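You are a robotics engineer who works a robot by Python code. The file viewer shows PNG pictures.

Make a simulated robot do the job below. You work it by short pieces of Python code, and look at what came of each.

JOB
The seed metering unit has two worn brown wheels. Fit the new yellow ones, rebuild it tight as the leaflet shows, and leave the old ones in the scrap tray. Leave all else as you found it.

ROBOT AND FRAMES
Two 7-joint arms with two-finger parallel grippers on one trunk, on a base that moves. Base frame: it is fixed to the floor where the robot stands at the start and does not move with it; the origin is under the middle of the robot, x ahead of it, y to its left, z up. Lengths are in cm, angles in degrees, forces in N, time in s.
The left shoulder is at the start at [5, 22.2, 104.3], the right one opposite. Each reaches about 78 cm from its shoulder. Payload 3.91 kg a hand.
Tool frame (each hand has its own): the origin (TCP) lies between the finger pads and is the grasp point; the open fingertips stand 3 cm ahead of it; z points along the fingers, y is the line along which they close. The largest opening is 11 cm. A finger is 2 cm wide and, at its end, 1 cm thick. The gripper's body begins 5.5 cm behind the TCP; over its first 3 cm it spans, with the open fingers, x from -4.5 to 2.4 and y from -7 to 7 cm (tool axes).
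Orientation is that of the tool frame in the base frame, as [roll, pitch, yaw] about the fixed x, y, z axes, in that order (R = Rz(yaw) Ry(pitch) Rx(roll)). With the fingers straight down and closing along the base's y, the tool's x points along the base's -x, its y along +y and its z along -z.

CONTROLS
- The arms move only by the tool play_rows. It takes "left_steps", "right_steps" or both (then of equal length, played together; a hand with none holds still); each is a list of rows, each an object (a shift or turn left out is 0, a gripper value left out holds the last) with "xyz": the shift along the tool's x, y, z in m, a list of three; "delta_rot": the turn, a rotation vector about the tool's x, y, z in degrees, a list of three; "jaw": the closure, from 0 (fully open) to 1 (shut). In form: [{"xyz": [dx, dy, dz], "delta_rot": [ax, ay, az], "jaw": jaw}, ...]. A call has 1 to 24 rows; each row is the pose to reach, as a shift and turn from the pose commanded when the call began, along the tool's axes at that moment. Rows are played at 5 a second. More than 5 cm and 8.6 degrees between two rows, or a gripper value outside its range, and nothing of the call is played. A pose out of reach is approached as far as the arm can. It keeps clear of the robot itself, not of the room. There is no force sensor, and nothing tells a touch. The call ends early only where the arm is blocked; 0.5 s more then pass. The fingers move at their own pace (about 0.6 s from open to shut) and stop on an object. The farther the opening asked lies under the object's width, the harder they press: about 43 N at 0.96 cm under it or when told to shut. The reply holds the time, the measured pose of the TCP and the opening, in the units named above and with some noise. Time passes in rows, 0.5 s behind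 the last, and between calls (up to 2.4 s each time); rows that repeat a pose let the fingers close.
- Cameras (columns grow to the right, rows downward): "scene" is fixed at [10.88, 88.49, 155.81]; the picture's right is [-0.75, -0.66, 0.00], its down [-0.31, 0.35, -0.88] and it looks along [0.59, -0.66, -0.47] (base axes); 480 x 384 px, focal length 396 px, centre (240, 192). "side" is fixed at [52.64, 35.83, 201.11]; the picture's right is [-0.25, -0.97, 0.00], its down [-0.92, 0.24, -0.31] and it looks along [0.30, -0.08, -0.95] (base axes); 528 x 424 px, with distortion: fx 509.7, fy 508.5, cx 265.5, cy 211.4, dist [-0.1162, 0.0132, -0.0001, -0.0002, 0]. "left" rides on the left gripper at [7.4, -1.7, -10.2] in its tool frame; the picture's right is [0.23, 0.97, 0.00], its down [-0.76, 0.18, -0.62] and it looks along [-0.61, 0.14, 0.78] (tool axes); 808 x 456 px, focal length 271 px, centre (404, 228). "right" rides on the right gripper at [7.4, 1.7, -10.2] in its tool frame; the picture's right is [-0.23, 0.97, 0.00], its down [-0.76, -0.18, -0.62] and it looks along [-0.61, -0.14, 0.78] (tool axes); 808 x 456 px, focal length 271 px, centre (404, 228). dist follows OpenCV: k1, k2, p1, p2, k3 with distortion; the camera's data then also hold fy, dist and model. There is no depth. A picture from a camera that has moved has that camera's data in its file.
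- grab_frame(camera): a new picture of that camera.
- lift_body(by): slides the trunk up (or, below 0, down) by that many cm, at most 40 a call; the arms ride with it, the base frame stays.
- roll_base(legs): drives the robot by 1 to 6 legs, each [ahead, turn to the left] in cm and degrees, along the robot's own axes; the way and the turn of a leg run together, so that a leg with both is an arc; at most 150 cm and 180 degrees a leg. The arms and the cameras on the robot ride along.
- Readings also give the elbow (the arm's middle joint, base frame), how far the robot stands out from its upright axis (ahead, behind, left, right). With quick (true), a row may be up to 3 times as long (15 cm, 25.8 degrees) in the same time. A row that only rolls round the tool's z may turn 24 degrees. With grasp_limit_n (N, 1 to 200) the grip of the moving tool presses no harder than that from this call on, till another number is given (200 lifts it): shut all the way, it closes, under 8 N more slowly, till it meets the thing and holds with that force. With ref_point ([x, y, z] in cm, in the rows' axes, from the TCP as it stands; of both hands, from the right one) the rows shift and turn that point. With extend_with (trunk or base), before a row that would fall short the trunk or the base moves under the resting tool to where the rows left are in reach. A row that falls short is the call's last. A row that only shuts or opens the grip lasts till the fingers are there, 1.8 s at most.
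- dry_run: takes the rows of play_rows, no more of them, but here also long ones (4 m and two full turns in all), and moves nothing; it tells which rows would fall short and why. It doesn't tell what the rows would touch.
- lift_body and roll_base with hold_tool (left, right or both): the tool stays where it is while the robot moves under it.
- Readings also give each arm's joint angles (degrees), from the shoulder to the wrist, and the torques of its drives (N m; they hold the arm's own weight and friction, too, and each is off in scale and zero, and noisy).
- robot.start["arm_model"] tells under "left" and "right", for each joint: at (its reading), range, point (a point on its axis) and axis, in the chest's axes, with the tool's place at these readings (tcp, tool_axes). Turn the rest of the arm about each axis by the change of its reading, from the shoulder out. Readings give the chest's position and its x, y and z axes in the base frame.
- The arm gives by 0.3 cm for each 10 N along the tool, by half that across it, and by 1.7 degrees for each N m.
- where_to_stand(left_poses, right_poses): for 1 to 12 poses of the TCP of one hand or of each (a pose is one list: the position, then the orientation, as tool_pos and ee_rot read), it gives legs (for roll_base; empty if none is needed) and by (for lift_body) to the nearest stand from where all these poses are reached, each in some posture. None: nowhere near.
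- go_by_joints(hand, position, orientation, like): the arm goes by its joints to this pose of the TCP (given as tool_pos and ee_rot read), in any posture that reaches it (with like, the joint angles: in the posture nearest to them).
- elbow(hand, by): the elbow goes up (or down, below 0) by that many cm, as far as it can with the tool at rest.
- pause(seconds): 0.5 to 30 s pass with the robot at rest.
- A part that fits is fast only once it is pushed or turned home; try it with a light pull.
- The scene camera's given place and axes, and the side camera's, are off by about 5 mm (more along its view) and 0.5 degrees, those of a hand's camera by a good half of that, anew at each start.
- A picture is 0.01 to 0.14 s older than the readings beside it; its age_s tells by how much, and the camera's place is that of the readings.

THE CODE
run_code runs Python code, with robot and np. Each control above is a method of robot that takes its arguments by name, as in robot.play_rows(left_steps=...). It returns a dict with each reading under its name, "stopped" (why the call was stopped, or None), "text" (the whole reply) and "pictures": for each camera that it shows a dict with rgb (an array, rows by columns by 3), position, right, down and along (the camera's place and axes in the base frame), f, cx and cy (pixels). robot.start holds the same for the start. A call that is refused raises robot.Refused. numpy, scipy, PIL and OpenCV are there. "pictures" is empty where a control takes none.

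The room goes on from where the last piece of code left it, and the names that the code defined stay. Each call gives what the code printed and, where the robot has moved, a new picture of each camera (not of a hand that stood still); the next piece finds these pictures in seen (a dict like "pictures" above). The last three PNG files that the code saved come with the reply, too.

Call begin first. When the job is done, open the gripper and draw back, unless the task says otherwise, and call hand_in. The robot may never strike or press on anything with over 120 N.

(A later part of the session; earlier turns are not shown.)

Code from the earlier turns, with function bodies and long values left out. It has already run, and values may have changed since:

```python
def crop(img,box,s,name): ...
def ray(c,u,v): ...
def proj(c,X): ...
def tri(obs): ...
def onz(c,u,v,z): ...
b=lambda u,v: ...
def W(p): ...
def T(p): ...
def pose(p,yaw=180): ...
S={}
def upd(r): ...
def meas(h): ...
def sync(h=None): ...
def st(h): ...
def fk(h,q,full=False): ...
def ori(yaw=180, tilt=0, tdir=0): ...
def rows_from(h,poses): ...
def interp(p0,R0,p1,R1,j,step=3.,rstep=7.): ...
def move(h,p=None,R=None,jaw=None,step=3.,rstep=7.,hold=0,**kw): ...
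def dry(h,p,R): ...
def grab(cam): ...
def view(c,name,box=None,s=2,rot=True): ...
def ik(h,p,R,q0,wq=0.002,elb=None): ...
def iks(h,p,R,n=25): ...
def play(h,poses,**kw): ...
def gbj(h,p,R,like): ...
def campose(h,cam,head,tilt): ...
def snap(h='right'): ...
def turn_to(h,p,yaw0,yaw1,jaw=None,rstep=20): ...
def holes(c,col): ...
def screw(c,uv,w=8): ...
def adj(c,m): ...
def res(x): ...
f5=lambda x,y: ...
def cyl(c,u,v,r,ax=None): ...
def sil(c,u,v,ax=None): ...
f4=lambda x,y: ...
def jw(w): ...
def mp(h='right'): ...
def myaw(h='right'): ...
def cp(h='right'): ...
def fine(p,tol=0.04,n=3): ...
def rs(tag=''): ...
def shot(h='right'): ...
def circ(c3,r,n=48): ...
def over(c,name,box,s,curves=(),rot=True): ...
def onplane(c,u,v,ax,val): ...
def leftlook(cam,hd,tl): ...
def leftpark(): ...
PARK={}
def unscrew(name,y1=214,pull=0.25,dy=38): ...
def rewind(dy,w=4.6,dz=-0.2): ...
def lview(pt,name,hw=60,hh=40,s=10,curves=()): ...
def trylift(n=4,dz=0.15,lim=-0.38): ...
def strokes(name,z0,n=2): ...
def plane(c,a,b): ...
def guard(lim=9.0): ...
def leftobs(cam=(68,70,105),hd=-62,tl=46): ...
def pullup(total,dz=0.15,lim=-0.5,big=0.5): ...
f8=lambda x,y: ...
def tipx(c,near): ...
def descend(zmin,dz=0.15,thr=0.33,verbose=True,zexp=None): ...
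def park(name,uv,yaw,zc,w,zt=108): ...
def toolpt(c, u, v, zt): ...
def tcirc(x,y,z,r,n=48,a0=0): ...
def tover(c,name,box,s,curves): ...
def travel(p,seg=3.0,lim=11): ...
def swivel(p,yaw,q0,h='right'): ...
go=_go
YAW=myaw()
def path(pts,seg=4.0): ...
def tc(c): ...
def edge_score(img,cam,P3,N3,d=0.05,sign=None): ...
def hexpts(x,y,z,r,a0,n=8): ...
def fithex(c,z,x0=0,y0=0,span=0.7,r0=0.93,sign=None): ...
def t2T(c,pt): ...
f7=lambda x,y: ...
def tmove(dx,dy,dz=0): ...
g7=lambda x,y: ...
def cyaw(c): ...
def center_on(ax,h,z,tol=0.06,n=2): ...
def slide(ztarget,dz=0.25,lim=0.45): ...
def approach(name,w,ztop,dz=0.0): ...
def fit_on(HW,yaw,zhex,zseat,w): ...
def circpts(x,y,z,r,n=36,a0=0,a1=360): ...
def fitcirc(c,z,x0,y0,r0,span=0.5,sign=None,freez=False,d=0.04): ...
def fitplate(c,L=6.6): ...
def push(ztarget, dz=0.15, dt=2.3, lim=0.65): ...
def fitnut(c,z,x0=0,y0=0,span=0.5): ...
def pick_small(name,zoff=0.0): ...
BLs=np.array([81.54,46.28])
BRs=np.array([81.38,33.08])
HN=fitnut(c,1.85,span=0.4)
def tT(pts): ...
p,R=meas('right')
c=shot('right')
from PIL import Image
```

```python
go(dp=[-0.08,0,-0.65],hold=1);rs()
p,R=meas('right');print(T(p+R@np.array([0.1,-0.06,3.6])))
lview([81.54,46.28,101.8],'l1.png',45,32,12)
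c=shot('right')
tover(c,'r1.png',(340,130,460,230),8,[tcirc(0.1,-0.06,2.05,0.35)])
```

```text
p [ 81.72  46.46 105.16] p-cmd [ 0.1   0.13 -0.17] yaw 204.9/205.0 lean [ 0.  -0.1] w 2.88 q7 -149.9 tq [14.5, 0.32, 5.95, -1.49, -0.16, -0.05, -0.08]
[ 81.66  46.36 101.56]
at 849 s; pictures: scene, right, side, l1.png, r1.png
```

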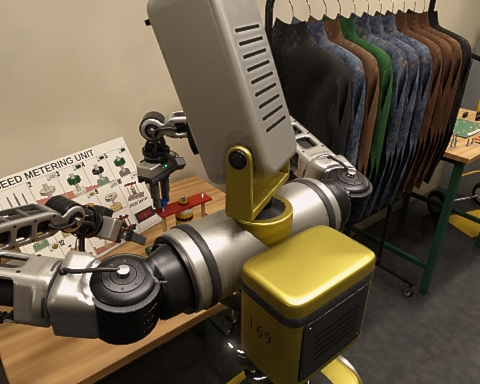

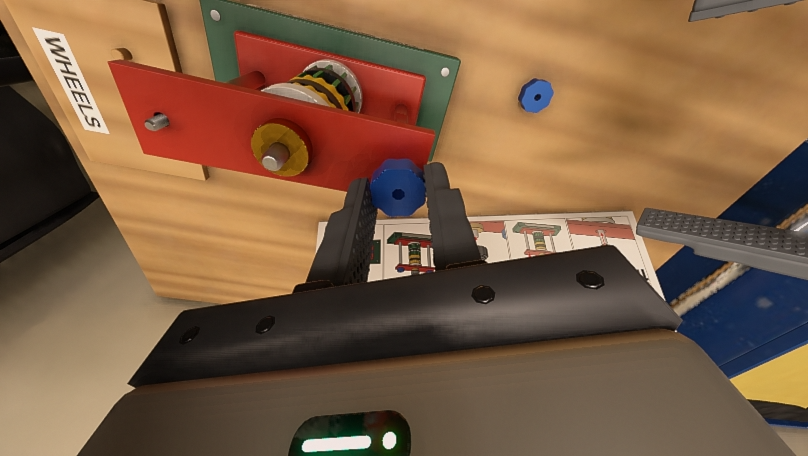

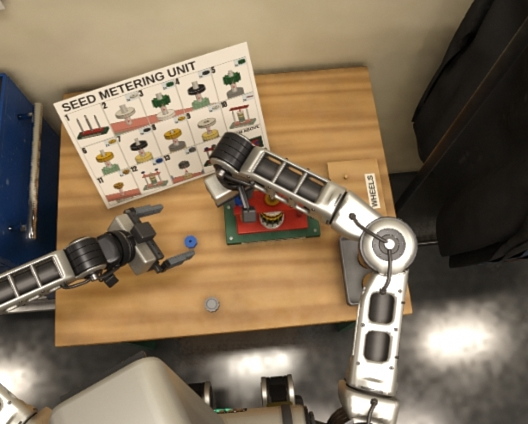

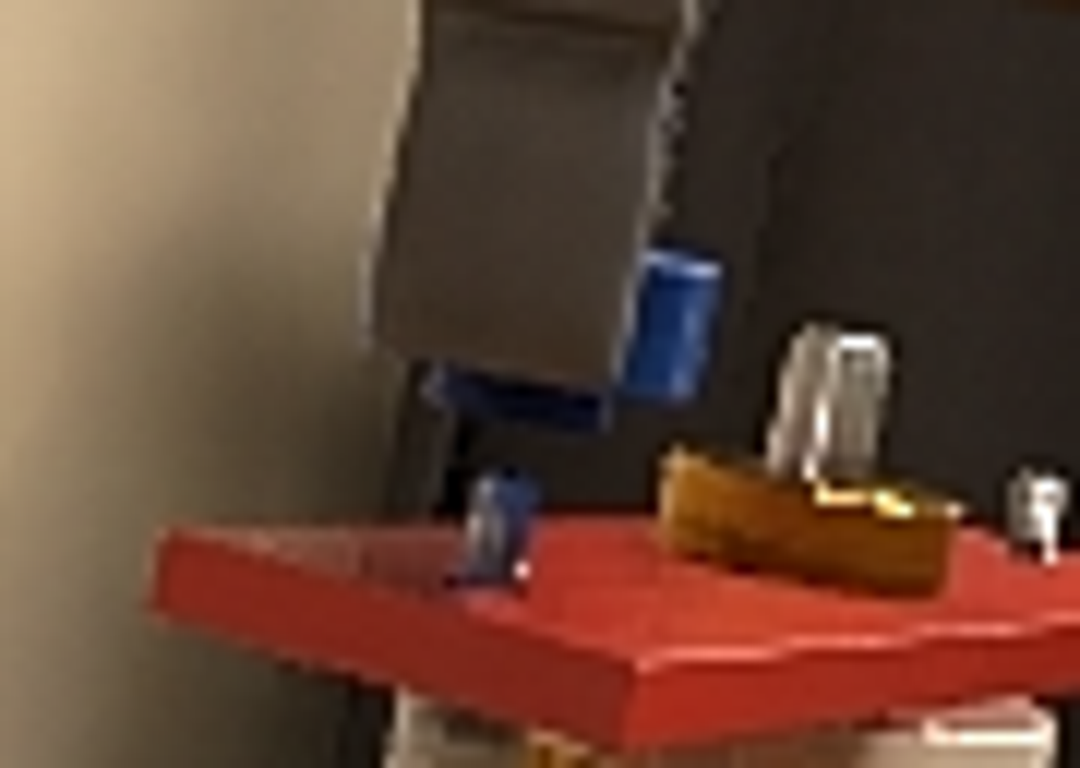

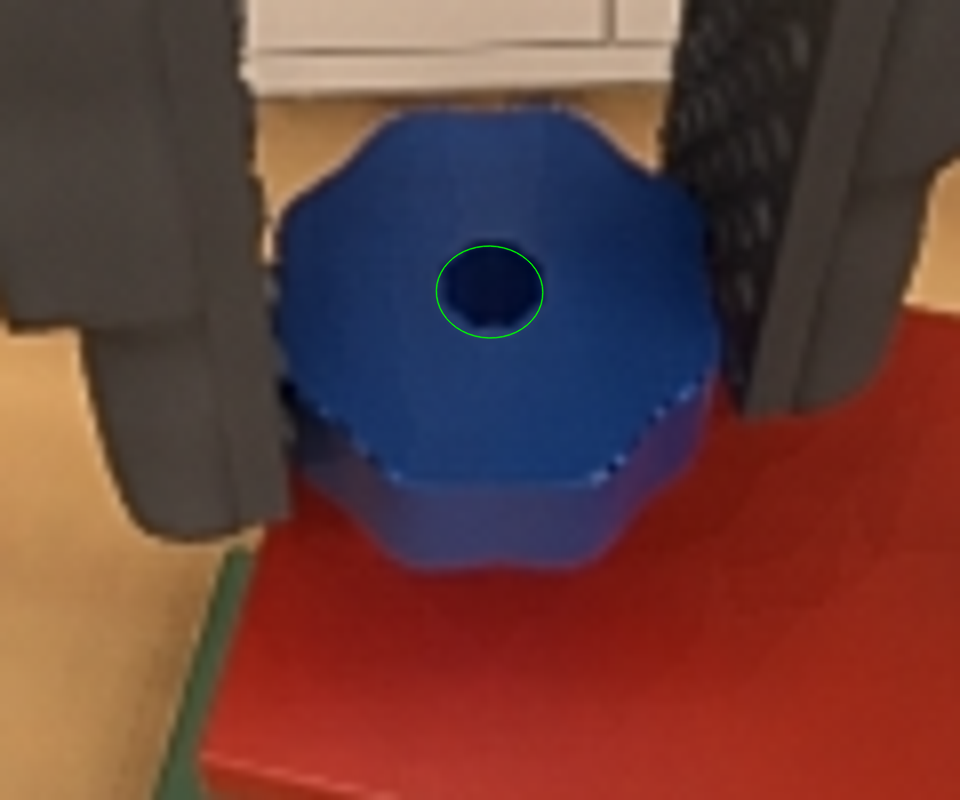

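```python
go(dp=[0,-0.06,0])
r_=push(103.7,0.15);rs()
lview([81.54,46.28,101.8],'l1.png',45,32,12)
c=shot('right')
tover(c,'r1.png',(340,130,460,230),8,[tcirc(0.1,-0.06,2.05,0.35)])
```

```text
contact [ 81.73  46.35 104.09] lag 0.65 [105.23 105.1  104.98 104.81 104.49 104.46 104.45 104.23 104.09 104.09 104.09 104.09] [15.28 14.82 14.93 14.85 14.7  14.62 14.69 14.46 14.51 13.36 12.71 10.15]
 p [ 81.73  46.35 104.09] p-cmd [0.1  0.08 0.41] yaw 204.9/205.0 lean [0.1 0. ] w 2.88 q7 -149.7 tq [10.15, 0.2, 3.0, -0.8, -0.42, 0.37, -0.1]
at 854 s; pictures: scene, right, side, l1.png, r1.png
```

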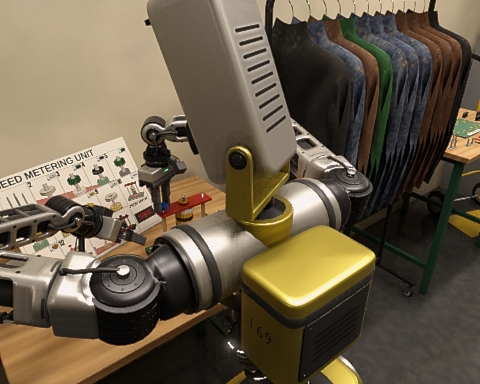

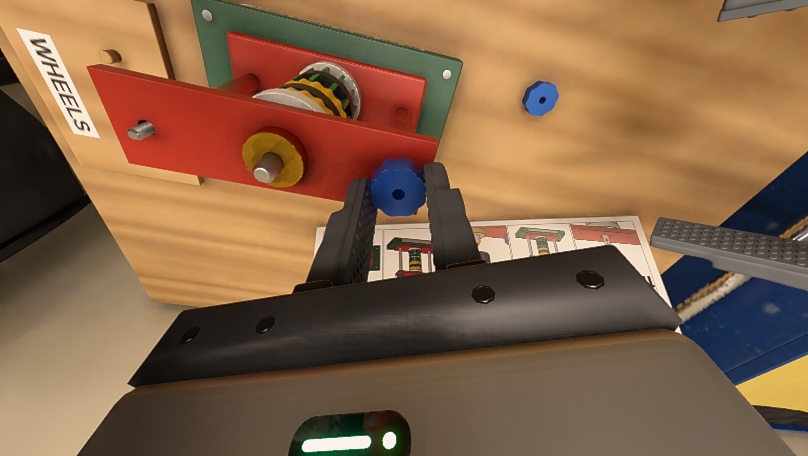

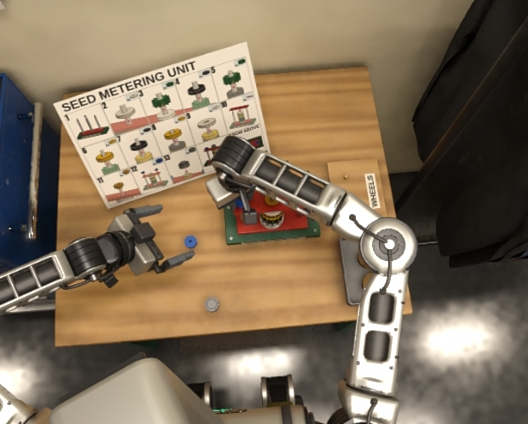

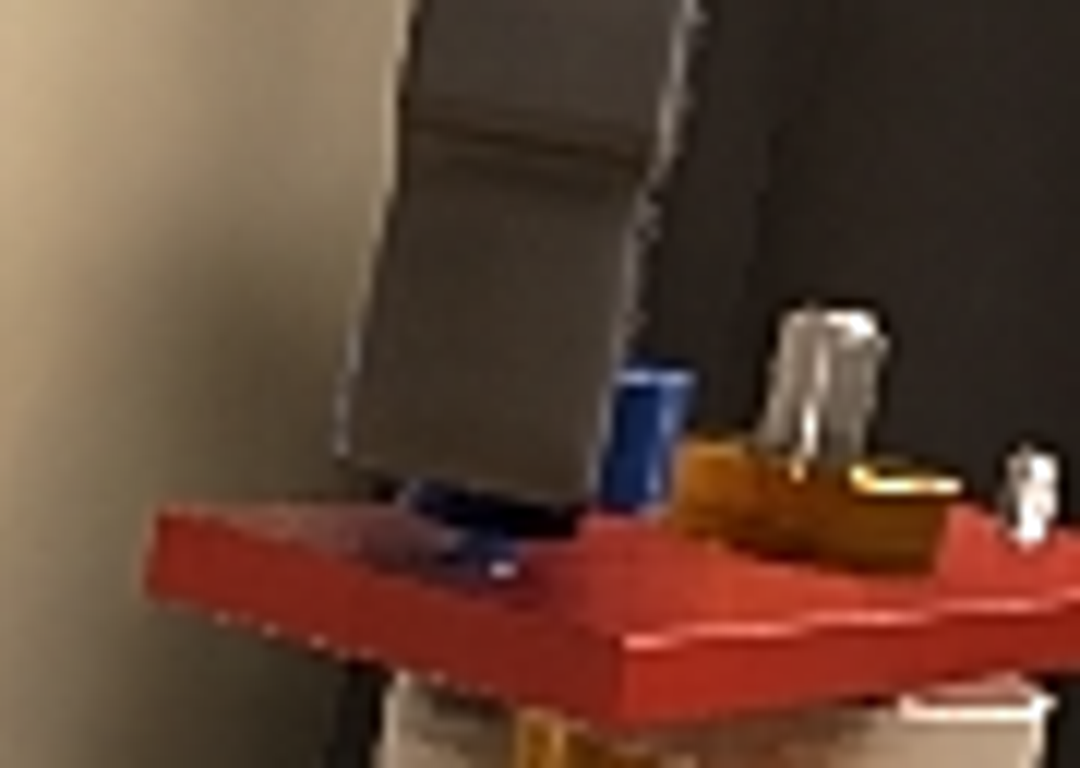

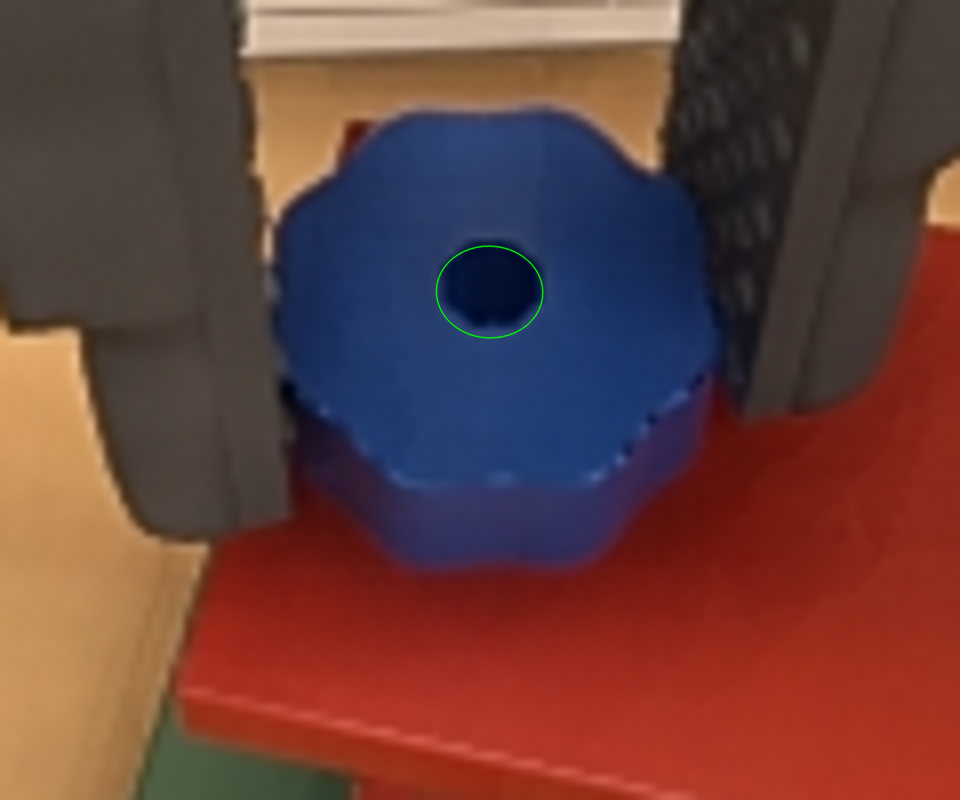

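```python
SC={'L':0,'R':0,'cap':0}
def screw(name,y1=-65,dy=45,pitch=0.1,tlim=0.45,rstep=13,verbose=True):
    while YAW>y1+0.5:
        d=min(dy,YAW-y1);go(yaw=YAW-d,rstep=rstep,dp=None);SC[name]+=d
        t7=S['right_joint torques'][6];lag=(myaw()-YAW+180)%360-180
        if verbose: print(' turn',SC[name],'p',mp(),'e',mp()-cp(),'lag %.1f'%lag,'t7',t7,'t1',S['right_joint torques'][0],'w',S['right_width'],'q7',S['right_joint angles'][6])
        if abs(t7)>tlim or lag>3: return True
    return False
go(dp=[0.03,0.02,0.12]);rs()
t_=screw('L');print(t_)
lview([81.54,46.28,101.8],'l1.png',45,32,12)
c=shot('right')
tover(c,'r1.png',(340,130,460,230),8,[tcirc(0.1,-0.06,2.05,0.35)])
```

```text
p [ 81.74  46.35 104.09] p-cmd [0.08 0.06 0.29] yaw 204.9/205.0 lean [0.1 0. ] w 2.88 q7 -149.8 tq [11.7, 0.44, 4.02, -1.19, -0.4, 0.04, -0.07]
 turn 45 p [ 81.6   46.2  104.06] e [-0.05 -0.09  0.26] lag 0.4 t7 0.02 t1 12.49 w 2.88 q7 -105.3
 turn 90 p [ 81.59  46.23 104.05] e [-0.07 -0.07  0.25] lag 0.3 t7 -0.02 t1 11.96 w 2.88 q7 -60.8
 turn 135 p [ 81.6   46.18 103.95] e [-0.05 -0.11  0.15] lag 0.1 t7 0.01 t1 12.97 w 2.88 q7 -16.4
 turn 180 p [ 81.3   46.13 104.03] e [-0.36 -0.16  0.23] lag 0.0 t7 0.0 t1 13.89 w 2.88 q7 27.5
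 turn 225 p [ 81.41  46.3  103.95] e [-0.24  0.01  0.15] lag 0.3 t7 0.09 t1 13.81 w 2.88 q7 71.0
 turn 270 p [ 81.5   46.41 103.88] e [-0.15  0.12  0.08] lag 0.3 t7 0.03 t1 14.92 w 2.88 q7 114.1
False
at 862 s; pictures: scene, right, side, l1.png, r1.png
```

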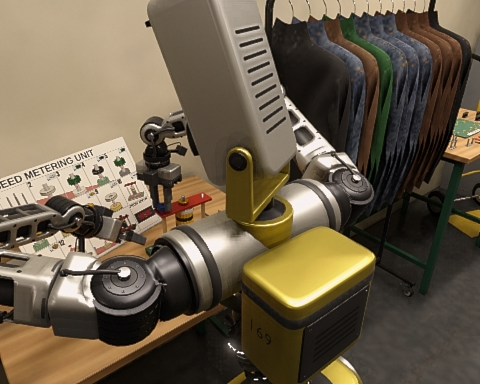

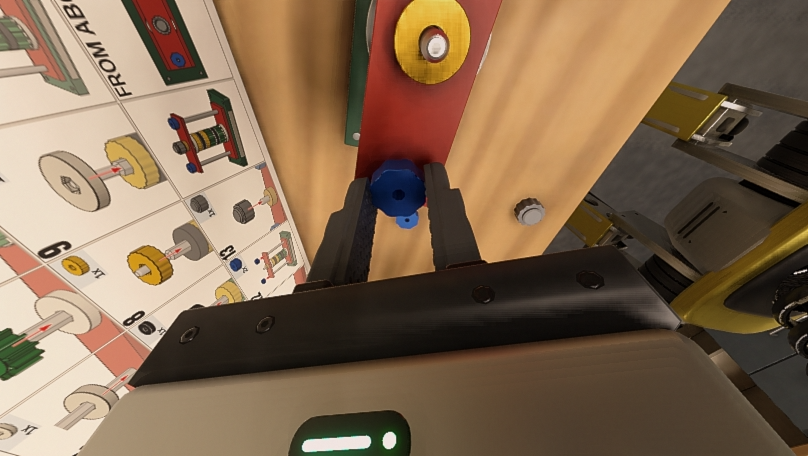

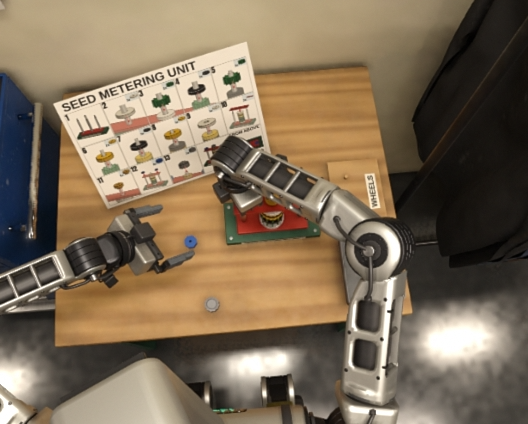

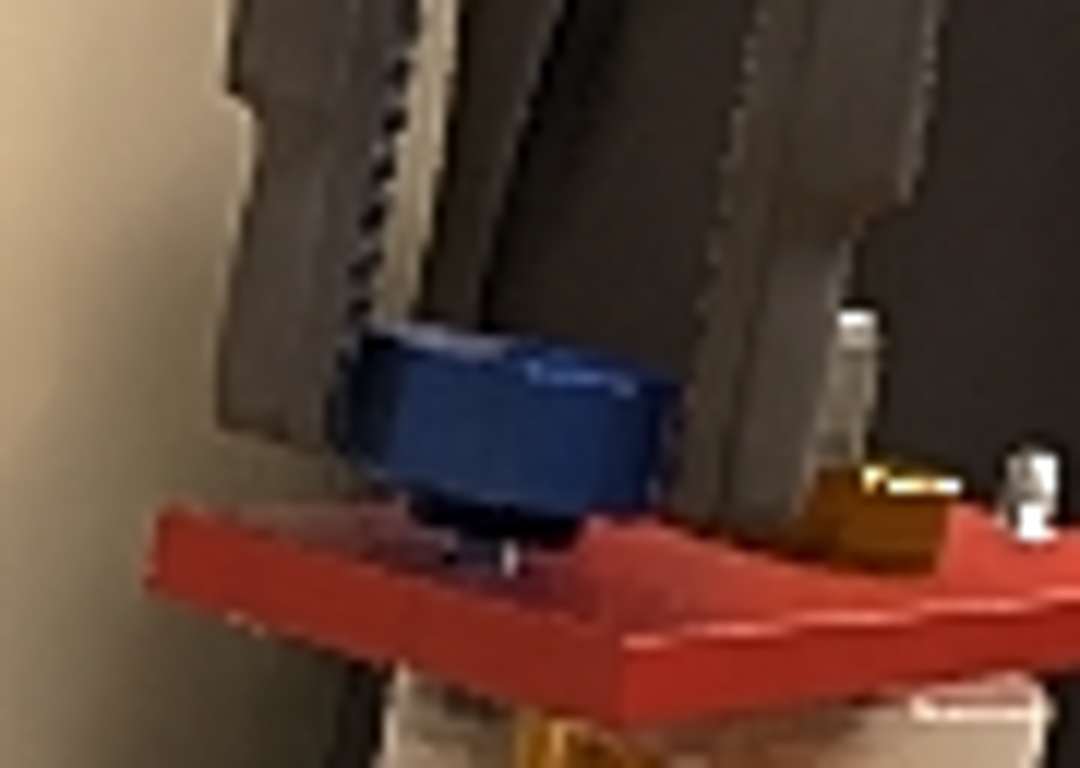

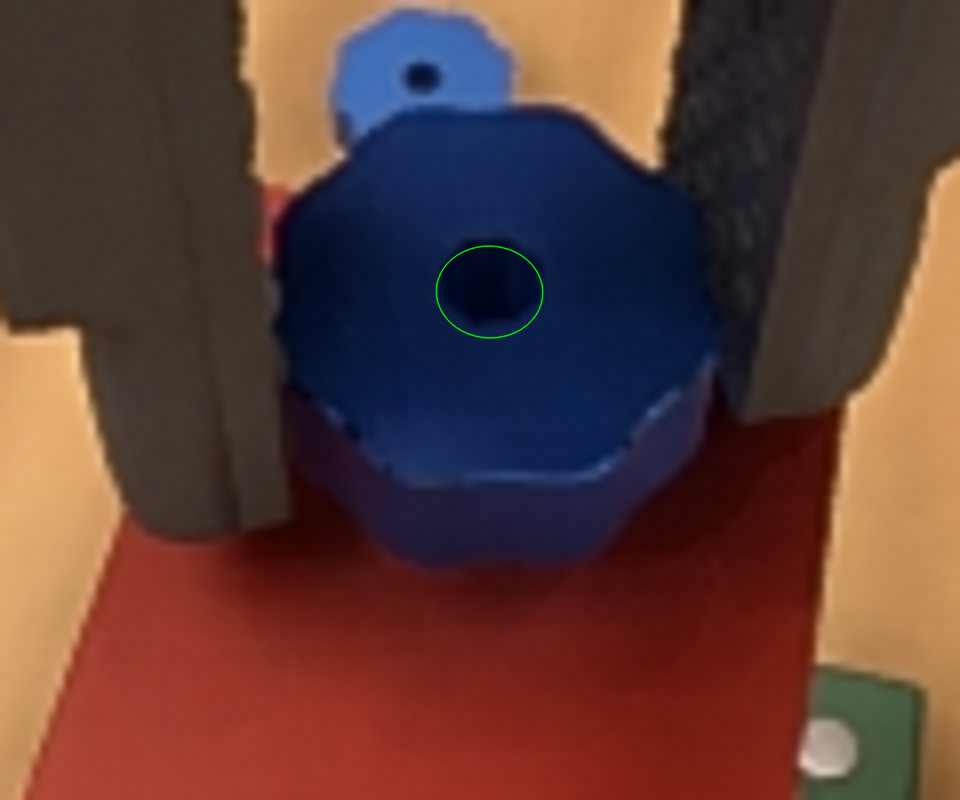

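```python
go(dp=[-0.1,0.0,0.15]);rs()
f_=trylift(4,0.15,-0.42);print('free' if f_ else 'held');rs()
```

```text
p [ 81.5   46.41 103.88] p-cmd [-0.05  0.12 -0.07] yaw -64.7/-65.0 lean [-0.4  0.3] w 2.88 q7 114.2 tq [15.21, 1.98, 4.34, -3.78, -0.91, 0.16, -0.05]
  lift [ 81.5   46.41 103.88] -0.22 16.03
  lift [ 81.5   46.41 103.88] -0.37 17.54
  lift [ 81.5   46.41 103.88] -0.52 18.29
held
 p [ 81.5   46.41 103.88] p-cmd [-0.05  0.12 -0.07] yaw -64.7/-65.0 lean [-0.2  0.2] w 2.88 q7 114.3 tq [14.59, 1.46, 4.53, -3.38, -0.81, 0.16, -0.05]
at 864 s; pictures: scene, side
```

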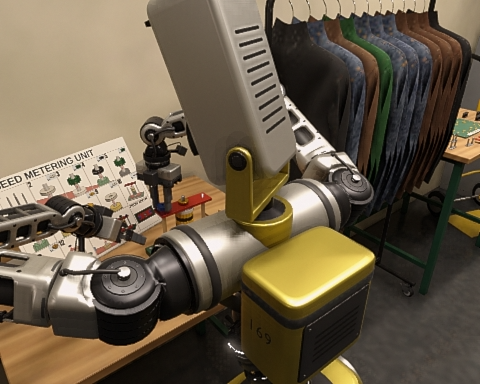

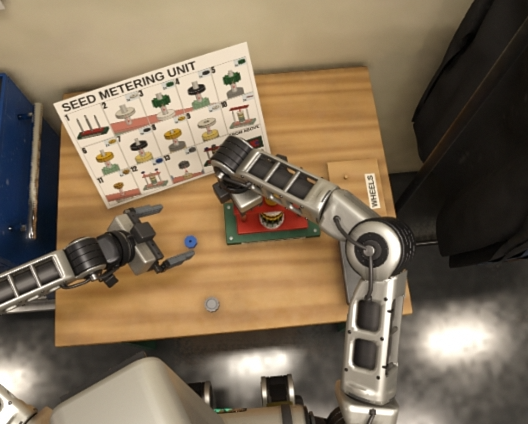

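```python
def stroke(name,ax,z,w=4.6,y0=205,y1=-65,press=0.1,N=25,**kw):
    go(w=w,hold=2)
    go([ax[0],ax[1],z]);go(yaw=y0,rstep=22)
    go(w=0,grasp_limit_n=N);rs('grip')
    go(dp=[0,0,-press])
    return screw(name,y1,**kw)
AL=[81.56,46.27]
t_=stroke('L',AL,103.85);print(t_)
if not t_: t_=stroke('L',AL,103.78);print(t_)
lview([81.54,46.28,101.8],'l1.png',45,32,12)
c=shot('right')
tover(c,'r1.png',(340,130,460,230),8,[tcirc(0.1,-0.06,2.05,0.35)])
```

```text
grip p [ 81.57  46.21 103.8 ] p-cmd [ 0.01 -0.06 -0.05] yaw 205.1/205.0 lean [0.1 0. ] w 2.87 q7 -149.8 tq [14.94, 0.2, 6.39, -1.39, -0.15, 0.12, 0.02]
 turn 315 p [ 81.56  46.14 103.78] e [-0.   -0.13  0.03] lag 0.0 t7 -0.02 t1 13.14 w 2.85 q7 -104.9
 turn 360 p [ 81.6   46.14 103.81] e [ 0.04 -0.13  0.06] lag 0.1 t7 0.05 t1 13.2 w 2.85 q7 -60.3
 turn 405 p [ 81.44  46.23 103.72] e [-0.12 -0.04 -0.03] lag 0.0 t7 0.04 t1 14.52 w 2.85 q7 -15.9
 turn 450 p [ 81.48  46.21 103.73] e [-0.08 -0.06 -0.02] lag 0.1 t7 0.07 t1 13.9 w 2.85 q7 27.9
 turn 495 p [ 81.42  46.26 103.74] e [-0.14 -0.01 -0.01] lag 0.1 t7 0.06 t1 14.13 w 2.85 q7 71.8
 turn 540 p [ 81.6   46.28 103.75] e [0.04 0.01 0.  ] lag 0.0 t7 -0.03 t1 14.68 w 2.85 q7 115.2
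False
grip p [ 81.69  46.33 103.68] p-cmd [ 0.13  0.06 -0.1 ] yaw 205.2/205.0 lean [0.  0.1] w 2.84 q7 -149.7 tq [15.05, 1.57, 5.95, -1.74, -0.36, 0.59, -0.11]
 turn 585 p [ 81.54  46.13 103.6 ] e [-0.02 -0.14 -0.08] lag -0.4 t7 0.0 t1 13.74 w 2.84 q7 -104.5
 turn 630 p [ 81.55  46.2  103.58] e [-0.01 -0.07 -0.1 ] lag -0.3 t7 0.02 t1 14.51 w 2.84 q7 -60.0
 turn 675 p [ 81.42  46.14 103.67] e [-0.14 -0.13 -0.01] lag 0.2 t7 0.01 t1 15.37 w 2.84 q7 -16.0
 turn 720 p [ 81.41  46.24 103.67] e [-0.15 -0.03 -0.01] lag -0.5 t7 0.04 t1 14.98 w 2.84 q7 29.0
 turn 765 p [ 81.38  46.3  103.61] e [-0.18  0.03 -0.07] lag -0.3 t7 0.0 t1 15.27 w 2.84 q7 72.6
 turn 810 p [ 81.46  46.37 103.61] e [-0.1   0.1  -0.07] lag 0.0 t7 0.02 t1 15.62 w 2.84 q7 115.5
False
at 890 s; pictures: scene, right, side, l1.png, r1.png
```

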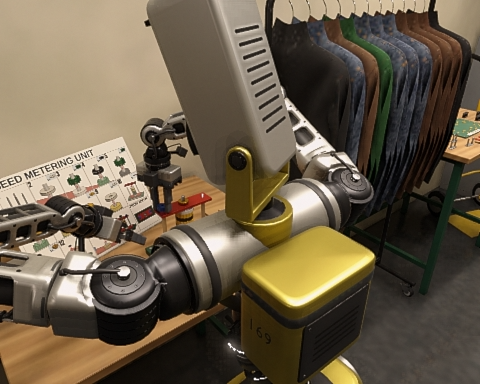

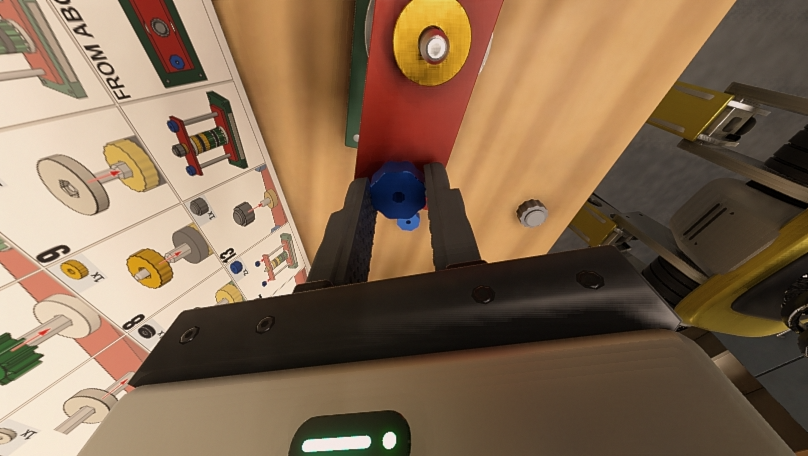

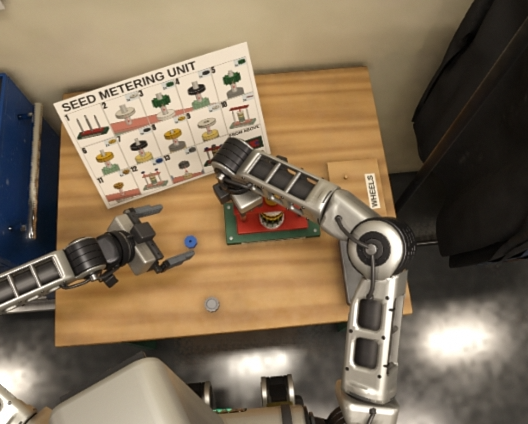

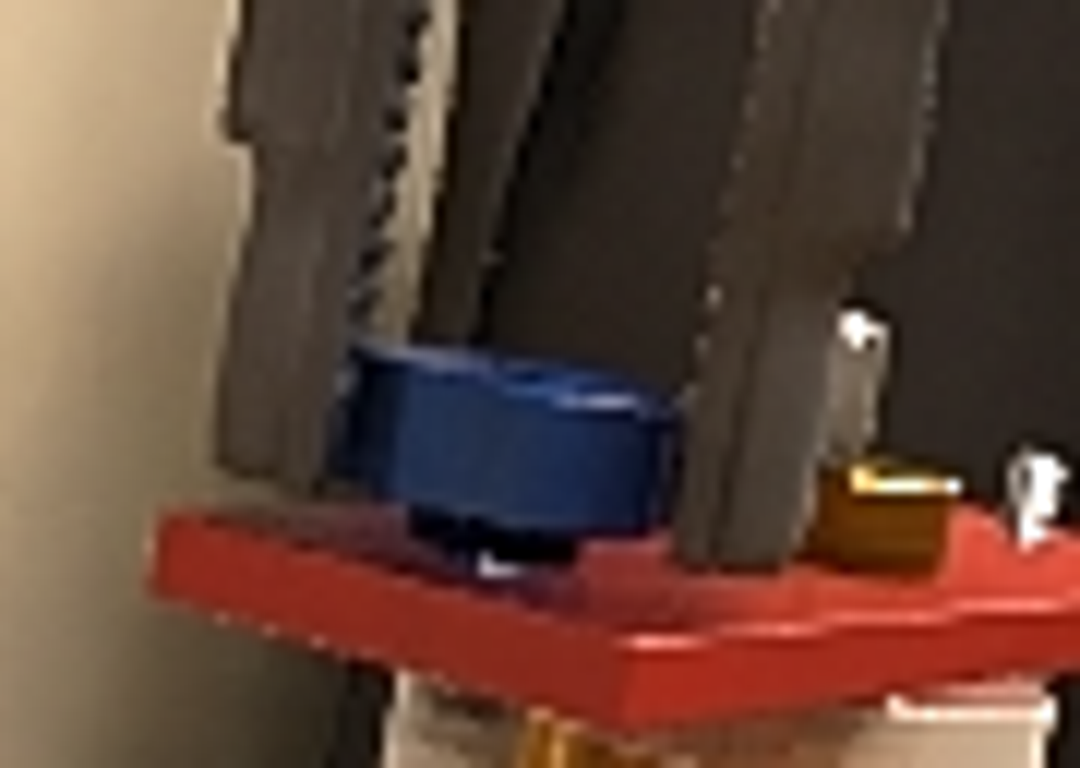

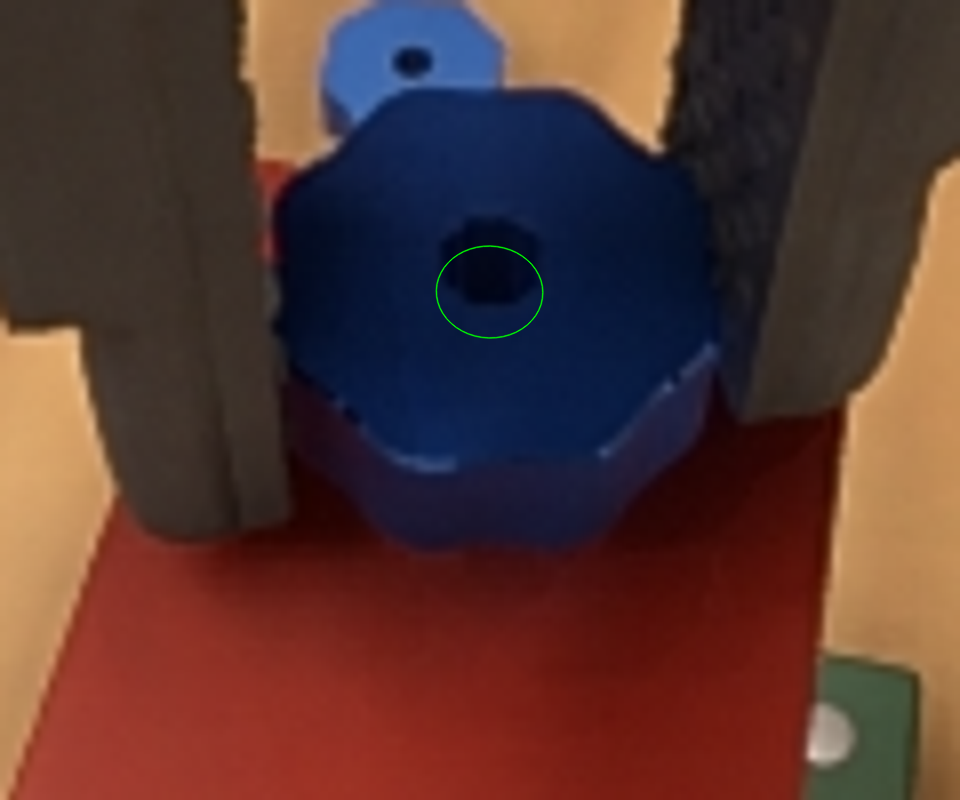

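```python
t_=stroke('L',AL,103.7,dy=30,tlim=0.3);print(t_)
if not t_: t_=stroke('L',AL,103.62,dy=22.5,tlim=0.3);print(t_)
lview([81.54,46.28,101.8],'l1.png',45,32,12)
c=shot('right')
tover(c,'r1.png',(340,130,460,230),8,[tcirc(0.1,-0.06,2.05,0.35)])
```

```text
grip p [ 81.7   46.29 103.69] p-cmd [ 0.14  0.02 -0.01] yaw 205.2/205.0 lean [-0.   0.1] w 2.88 q7 -149.6 tq [14.64, 0.62, 6.69, -1.05, -0.04, -0.03, -0.03]
 turn 840 p [ 81.58  46.28 103.46] e [ 0.02  0.01 -0.14] lag -0.2 t7 0.01 t1 14.96 w 2.85 q7 -119.5
 turn 870 p [ 81.58  46.22 103.64] e [ 0.02 -0.05  0.04] lag -0.1 t7 0.04 t1 14.71 w 2.85 q7 -89.8
 turn 900 p [ 81.58  46.03 103.51] e [ 0.02 -0.24 -0.09] lag -0.2 t7 0.01 t1 15.09 w 2.85 q7 -59.8
 turn 930 p [ 81.62  46.07 103.44] e [ 0.06 -0.2  -0.16] lag -0.2 t7 0.0 t1 15.3 w 2.85 q7 -30.2
 turn 960 p [ 81.57  46.1  103.43] e [ 0.01 -0.17 -0.17] lag 0.0 t7 0.05 t1 15.72 w 2.85 q7 -1.0
 turn 990 p [ 81.34  46.18 103.51] e [-0.22 -0.09 -0.09] lag -0.3 t7 -0.02 t1 15.03 w 2.85 q7 28.4
 turn 1020 p [ 81.48  46.3  103.53] e [-0.08  0.03 -0.07] lag 0.0 t7 -0.01 t1 15.88 w 2.85 q7 57.4
 turn 1050 p [ 81.5   46.35 103.52] e [-0.06  0.08 -0.08] lag 0.0 t7 0.0 t1 15.91 w 2.85 q7 86.8
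 turn 1080 p [ 81.36  46.23 103.43] e [-0.2  -0.04 -0.17] lag 0.1 t7 -0.03 t1 15.06 w 2.85 q7 115.5
False
grip p [ 81.76  46.32 103.5 ] p-cmd [ 0.2   0.05 -0.12] yaw 205.1/205.0 lean [-0.2  0.1] w 2.87 q7 -149.7 tq [14.94, 0.48, 5.93, -0.86, -0.18, 0.06, -0.05]
 turn 1102.5 p [ 81.77  46.28 103.49] e [ 0.21  0.01 -0.03] lag -0.2 t7 0.04 t1 14.17 w 2.87 q7 -127.0
 turn 1125.0 p [ 81.56  46.23 103.52] e [ 0.   -0.04 -0.  ] lag 0.1 t7 0.04 t1 13.78 w 2.87 q7 -105.1
 turn 1147.5 p [ 81.54  46.19 103.51] e [-0.02 -0.08 -0.01] lag 0.2 t7 0.01 t1 14.19 w 2.87 q7 -82.8
 turn 1170.0 p [ 81.71  46.16 103.45] e [ 0.15 -0.11 -0.07] lag -0.1 t7 -0.02 t1 13.45 w 2.87 q7 -60.0
 turn 1192.5 p [ 81.68  46.17 103.45] e [ 0.12 -0.1  -0.07] lag -0.1 t7 0.02 t1 14.25 w 2.87 q7 -37.8
 turn 1215.0 p [ 81.42  46.22 103.49] e [-0.14 -0.05 -0.03] lag -0.2 t7 0.03 t1 13.25 w 2.87 q7 -15.5
 turn 1237.5 p [ 81.38  46.23 103.48] e [-0.18 -0.04 -0.04] lag 0.0 t7 0.0 t1 14.32 w 2.87 q7 6.7
 turn 1260.0 p [ 81.4   46.28 103.48] e [-0.16  0.01 -0.04] lag 0.0 t7 0.02 t1 14.68 w 2.87 q7 28.2
 turn 1282.5 p [ 81.39  46.32 103.47] e [-0.17  0.05 -0.05] lag -0.1 t7 -0.03 t1 15.17 w 2.87 q7 50.4
 turn 1305.0 p [ 81.44  46.28 103.48] e [-0.12  0.01 -0.04] lag -0.1 t7 0.0 t1 15.33 w 2.88 q7 72.6
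 turn 1327.5 p [ 81.46  46.31 103.48] e [-0.1   0.04 -0.04] lag -0.3 t7 0.03 t1 14.5 w 2.85 q7 94.1
 turn 1350.0 p [ 81.51  46.22 103.34] e [-0.05 -0.05 -0.18] lag -0.1 t7 0.04 t1 15.24 w 2.85 q7 115.9
False
at 919 s; pictures: scene, side, l1.png, r1.png
```

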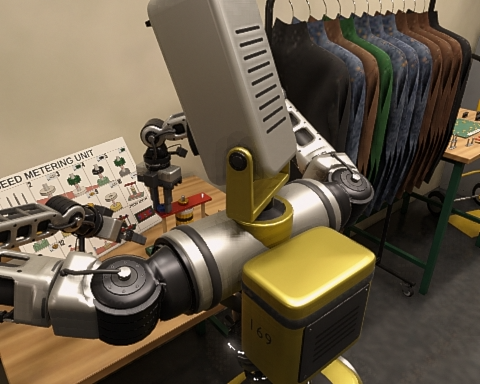

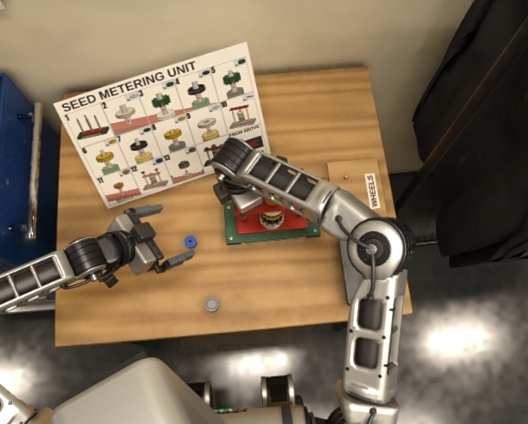

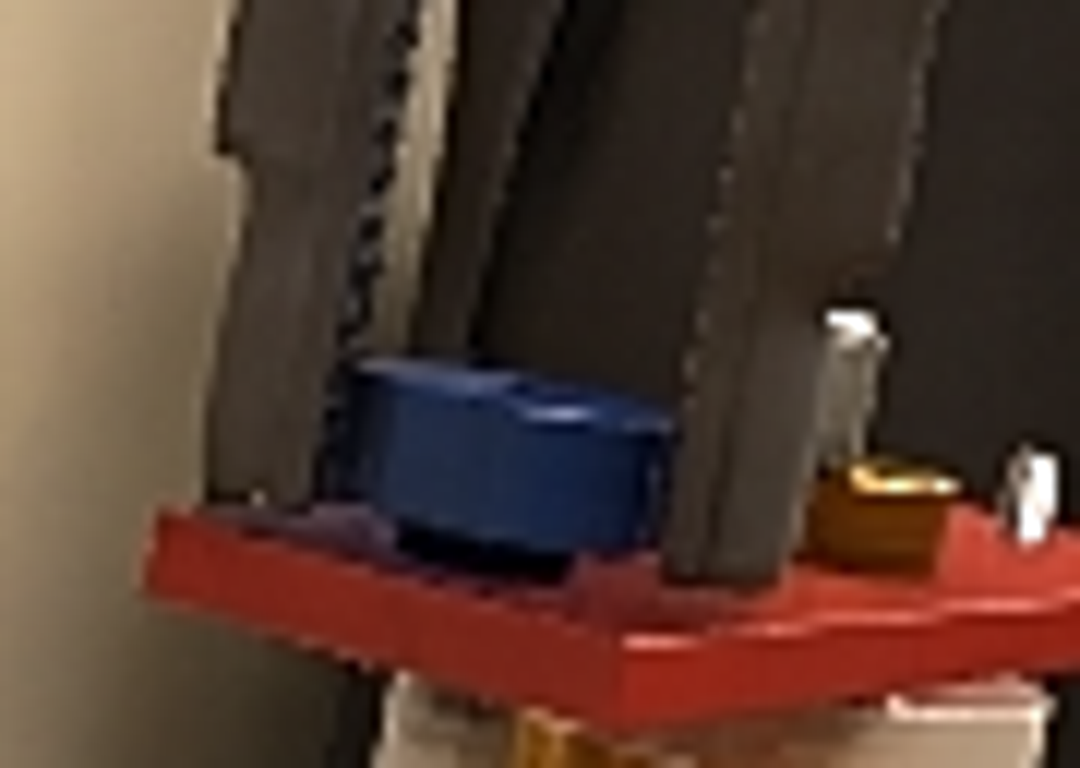

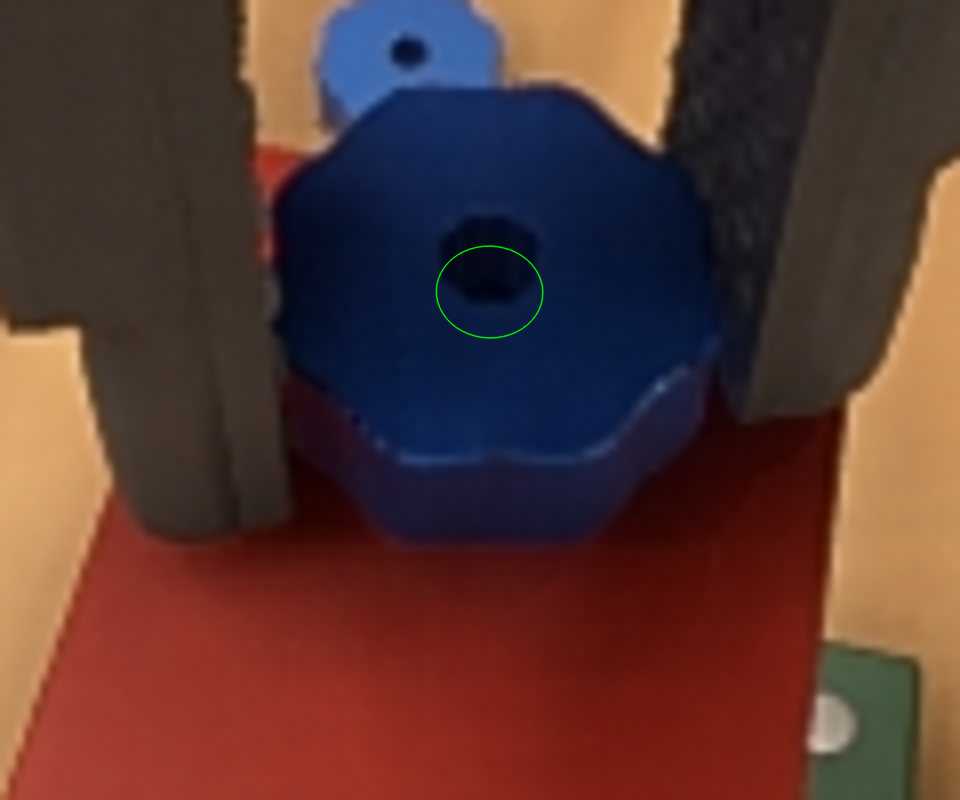

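```python
t_=stroke('L',AL,103.58,dy=7.5,tlim=0.3,y1=25,press=0.05);print(t_)
lview([81.54,46.28,101.8],'l1.png',45,32,12)
c=shot('right')
tover(c,'r1.png',(340,130,460,230),8,[tcirc(0.1,-0.06,2.05,0.35)])
```

```text
grip p [ 81.5   46.32 103.44] p-cmd [-0.06  0.05 -0.14] yaw 205.2/205.0 lean [ 0.1 -0. ] w 2.88 q7 -149.4 tq [14.76, 0.68, 6.8, -1.05, -0.13, 0.07, -0.1]
 turn 1357.5 p [ 81.5   46.32 103.44] e [-0.06  0.05 -0.09] lag -0.1 t7 0.03 t1 15.36 w 2.87 q7 -141.7
 turn 1365.0 p [ 81.5   46.32 103.43] e [-0.06  0.05 -0.1 ] lag 0.0 t7 0.01 t1 14.9 w 2.87 q7 -134.4
 turn 1372.5 p [ 81.5   46.32 103.43] e [-0.06  0.05 -0.1 ] lag 0.0 t7 0.01 t1 14.65 w 2.87 q7 -127.0
 turn 1380.0 p [ 81.5   46.32 103.43] e [-0.06  0.05 -0.1 ] lag 0.1 t7 0.03 t1 14.88 w 2.87 q7 -119.7
 turn 1387.5 p [ 81.5   46.31 103.43] e [-0.06  0.04 -0.1 ] lag 0.1 t7 -0.02 t1 14.73 w 2.87 q7 -112.2
 turn 1395.0 p [ 81.5   46.32 103.43] e [-0.06  0.05 -0.1 ] lag 0.2 t7 0.06 t1 15.52 w 2.87 q7 -105.0
 turn 1402.5 p [ 81.5   46.31 103.43] e [-0.06  0.04 -0.1 ] lag 0.0 t7 0.07 t1 14.66 w 2.87 q7 -97.5
 turn 1410.0 p [ 81.5   46.31 103.43] e [-0.06  0.04 -0.1 ] lag 0.4 t7 0.05 t1 15.15 w 2.87 q7 -90.5
 turn 1417.5 p [ 81.5   46.31 103.43] e [-0.06  0.04 -0.1 ] lag 0.2 t7 0.06 t1 14.63 w 2.87 q7 -82.7
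 turn 1425.0 p [ 81.5   46.3  103.42] e [-0.06  0.03 -0.11] lag 0.4 t7 0.09 t1 14.52 w 2.87 q7 -75.5
 turn 1432.5 p [ 81.5   46.3  103.42] e [-0.06  0.03 -0.11] lag 0.4 t7 0.09 t1 14.47 w 2.87 q7 -67.9
 turn 1440.0 p [ 81.5   46.3  103.42] e [-0.06  0.03 -0.11] lag 0.3 t7 0.16 t1 14.26 w 2.87 q7 -60.4
 turn 1447.5 p [ 81.51  46.3  103.42] e [-0.05  0.03 -0.11] lag 0.3 t7 0.13 t1 14.2 w 2.88 q7 -53.2
 turn 1455.0 p [ 81.5   46.3  103.41] e [-0.06  0.03 -0.12] lag 0.4 t7 0.12 t1 14.28 w 2.88 q7 -45.9
 turn 1462.5 p [ 81.5   46.3  103.41] e [-0.06  0.03 -0.12] lag 0.6 t7 0.16 t1 14.59 w 2.88 q7 -38.6
 turn 1470.0 p [ 81.5   46.3  103.41] e [-0.06  0.03 -0.12] lag 0.3 t7 0.23 t1 14.59 w 2.88 q7 -30.9
 turn 1477.5 p [ 81.49  46.3  103.41] e [-0.07  0.03 -0.12] lag 0.5 t7 0.24 t1 14.69 w 2.88 q7 -23.6
 turn 1485.0 p [ 81.49  46.3  103.41] e [-0.07  0.03 -0.12] lag 0.5 t7 0.25 t1 15.29 w 2.88 q7 -16.0
 turn 1492.5 p [ 81.49  46.31 103.41] e [-0.07  0.04 -0.12] lag 0.6 t7 0.28 t1 14.42 w 2.88 q7 -8.7
 turn 1500.0 p [ 81.49  46.31 103.41] e [-0.07  0.04 -0.12] lag 0.2 t7 0.32 t1 13.91 w 2.88 q7 -1.1
True
at 936 s; pictures: scene, right, side, l1.png, r1.png
```

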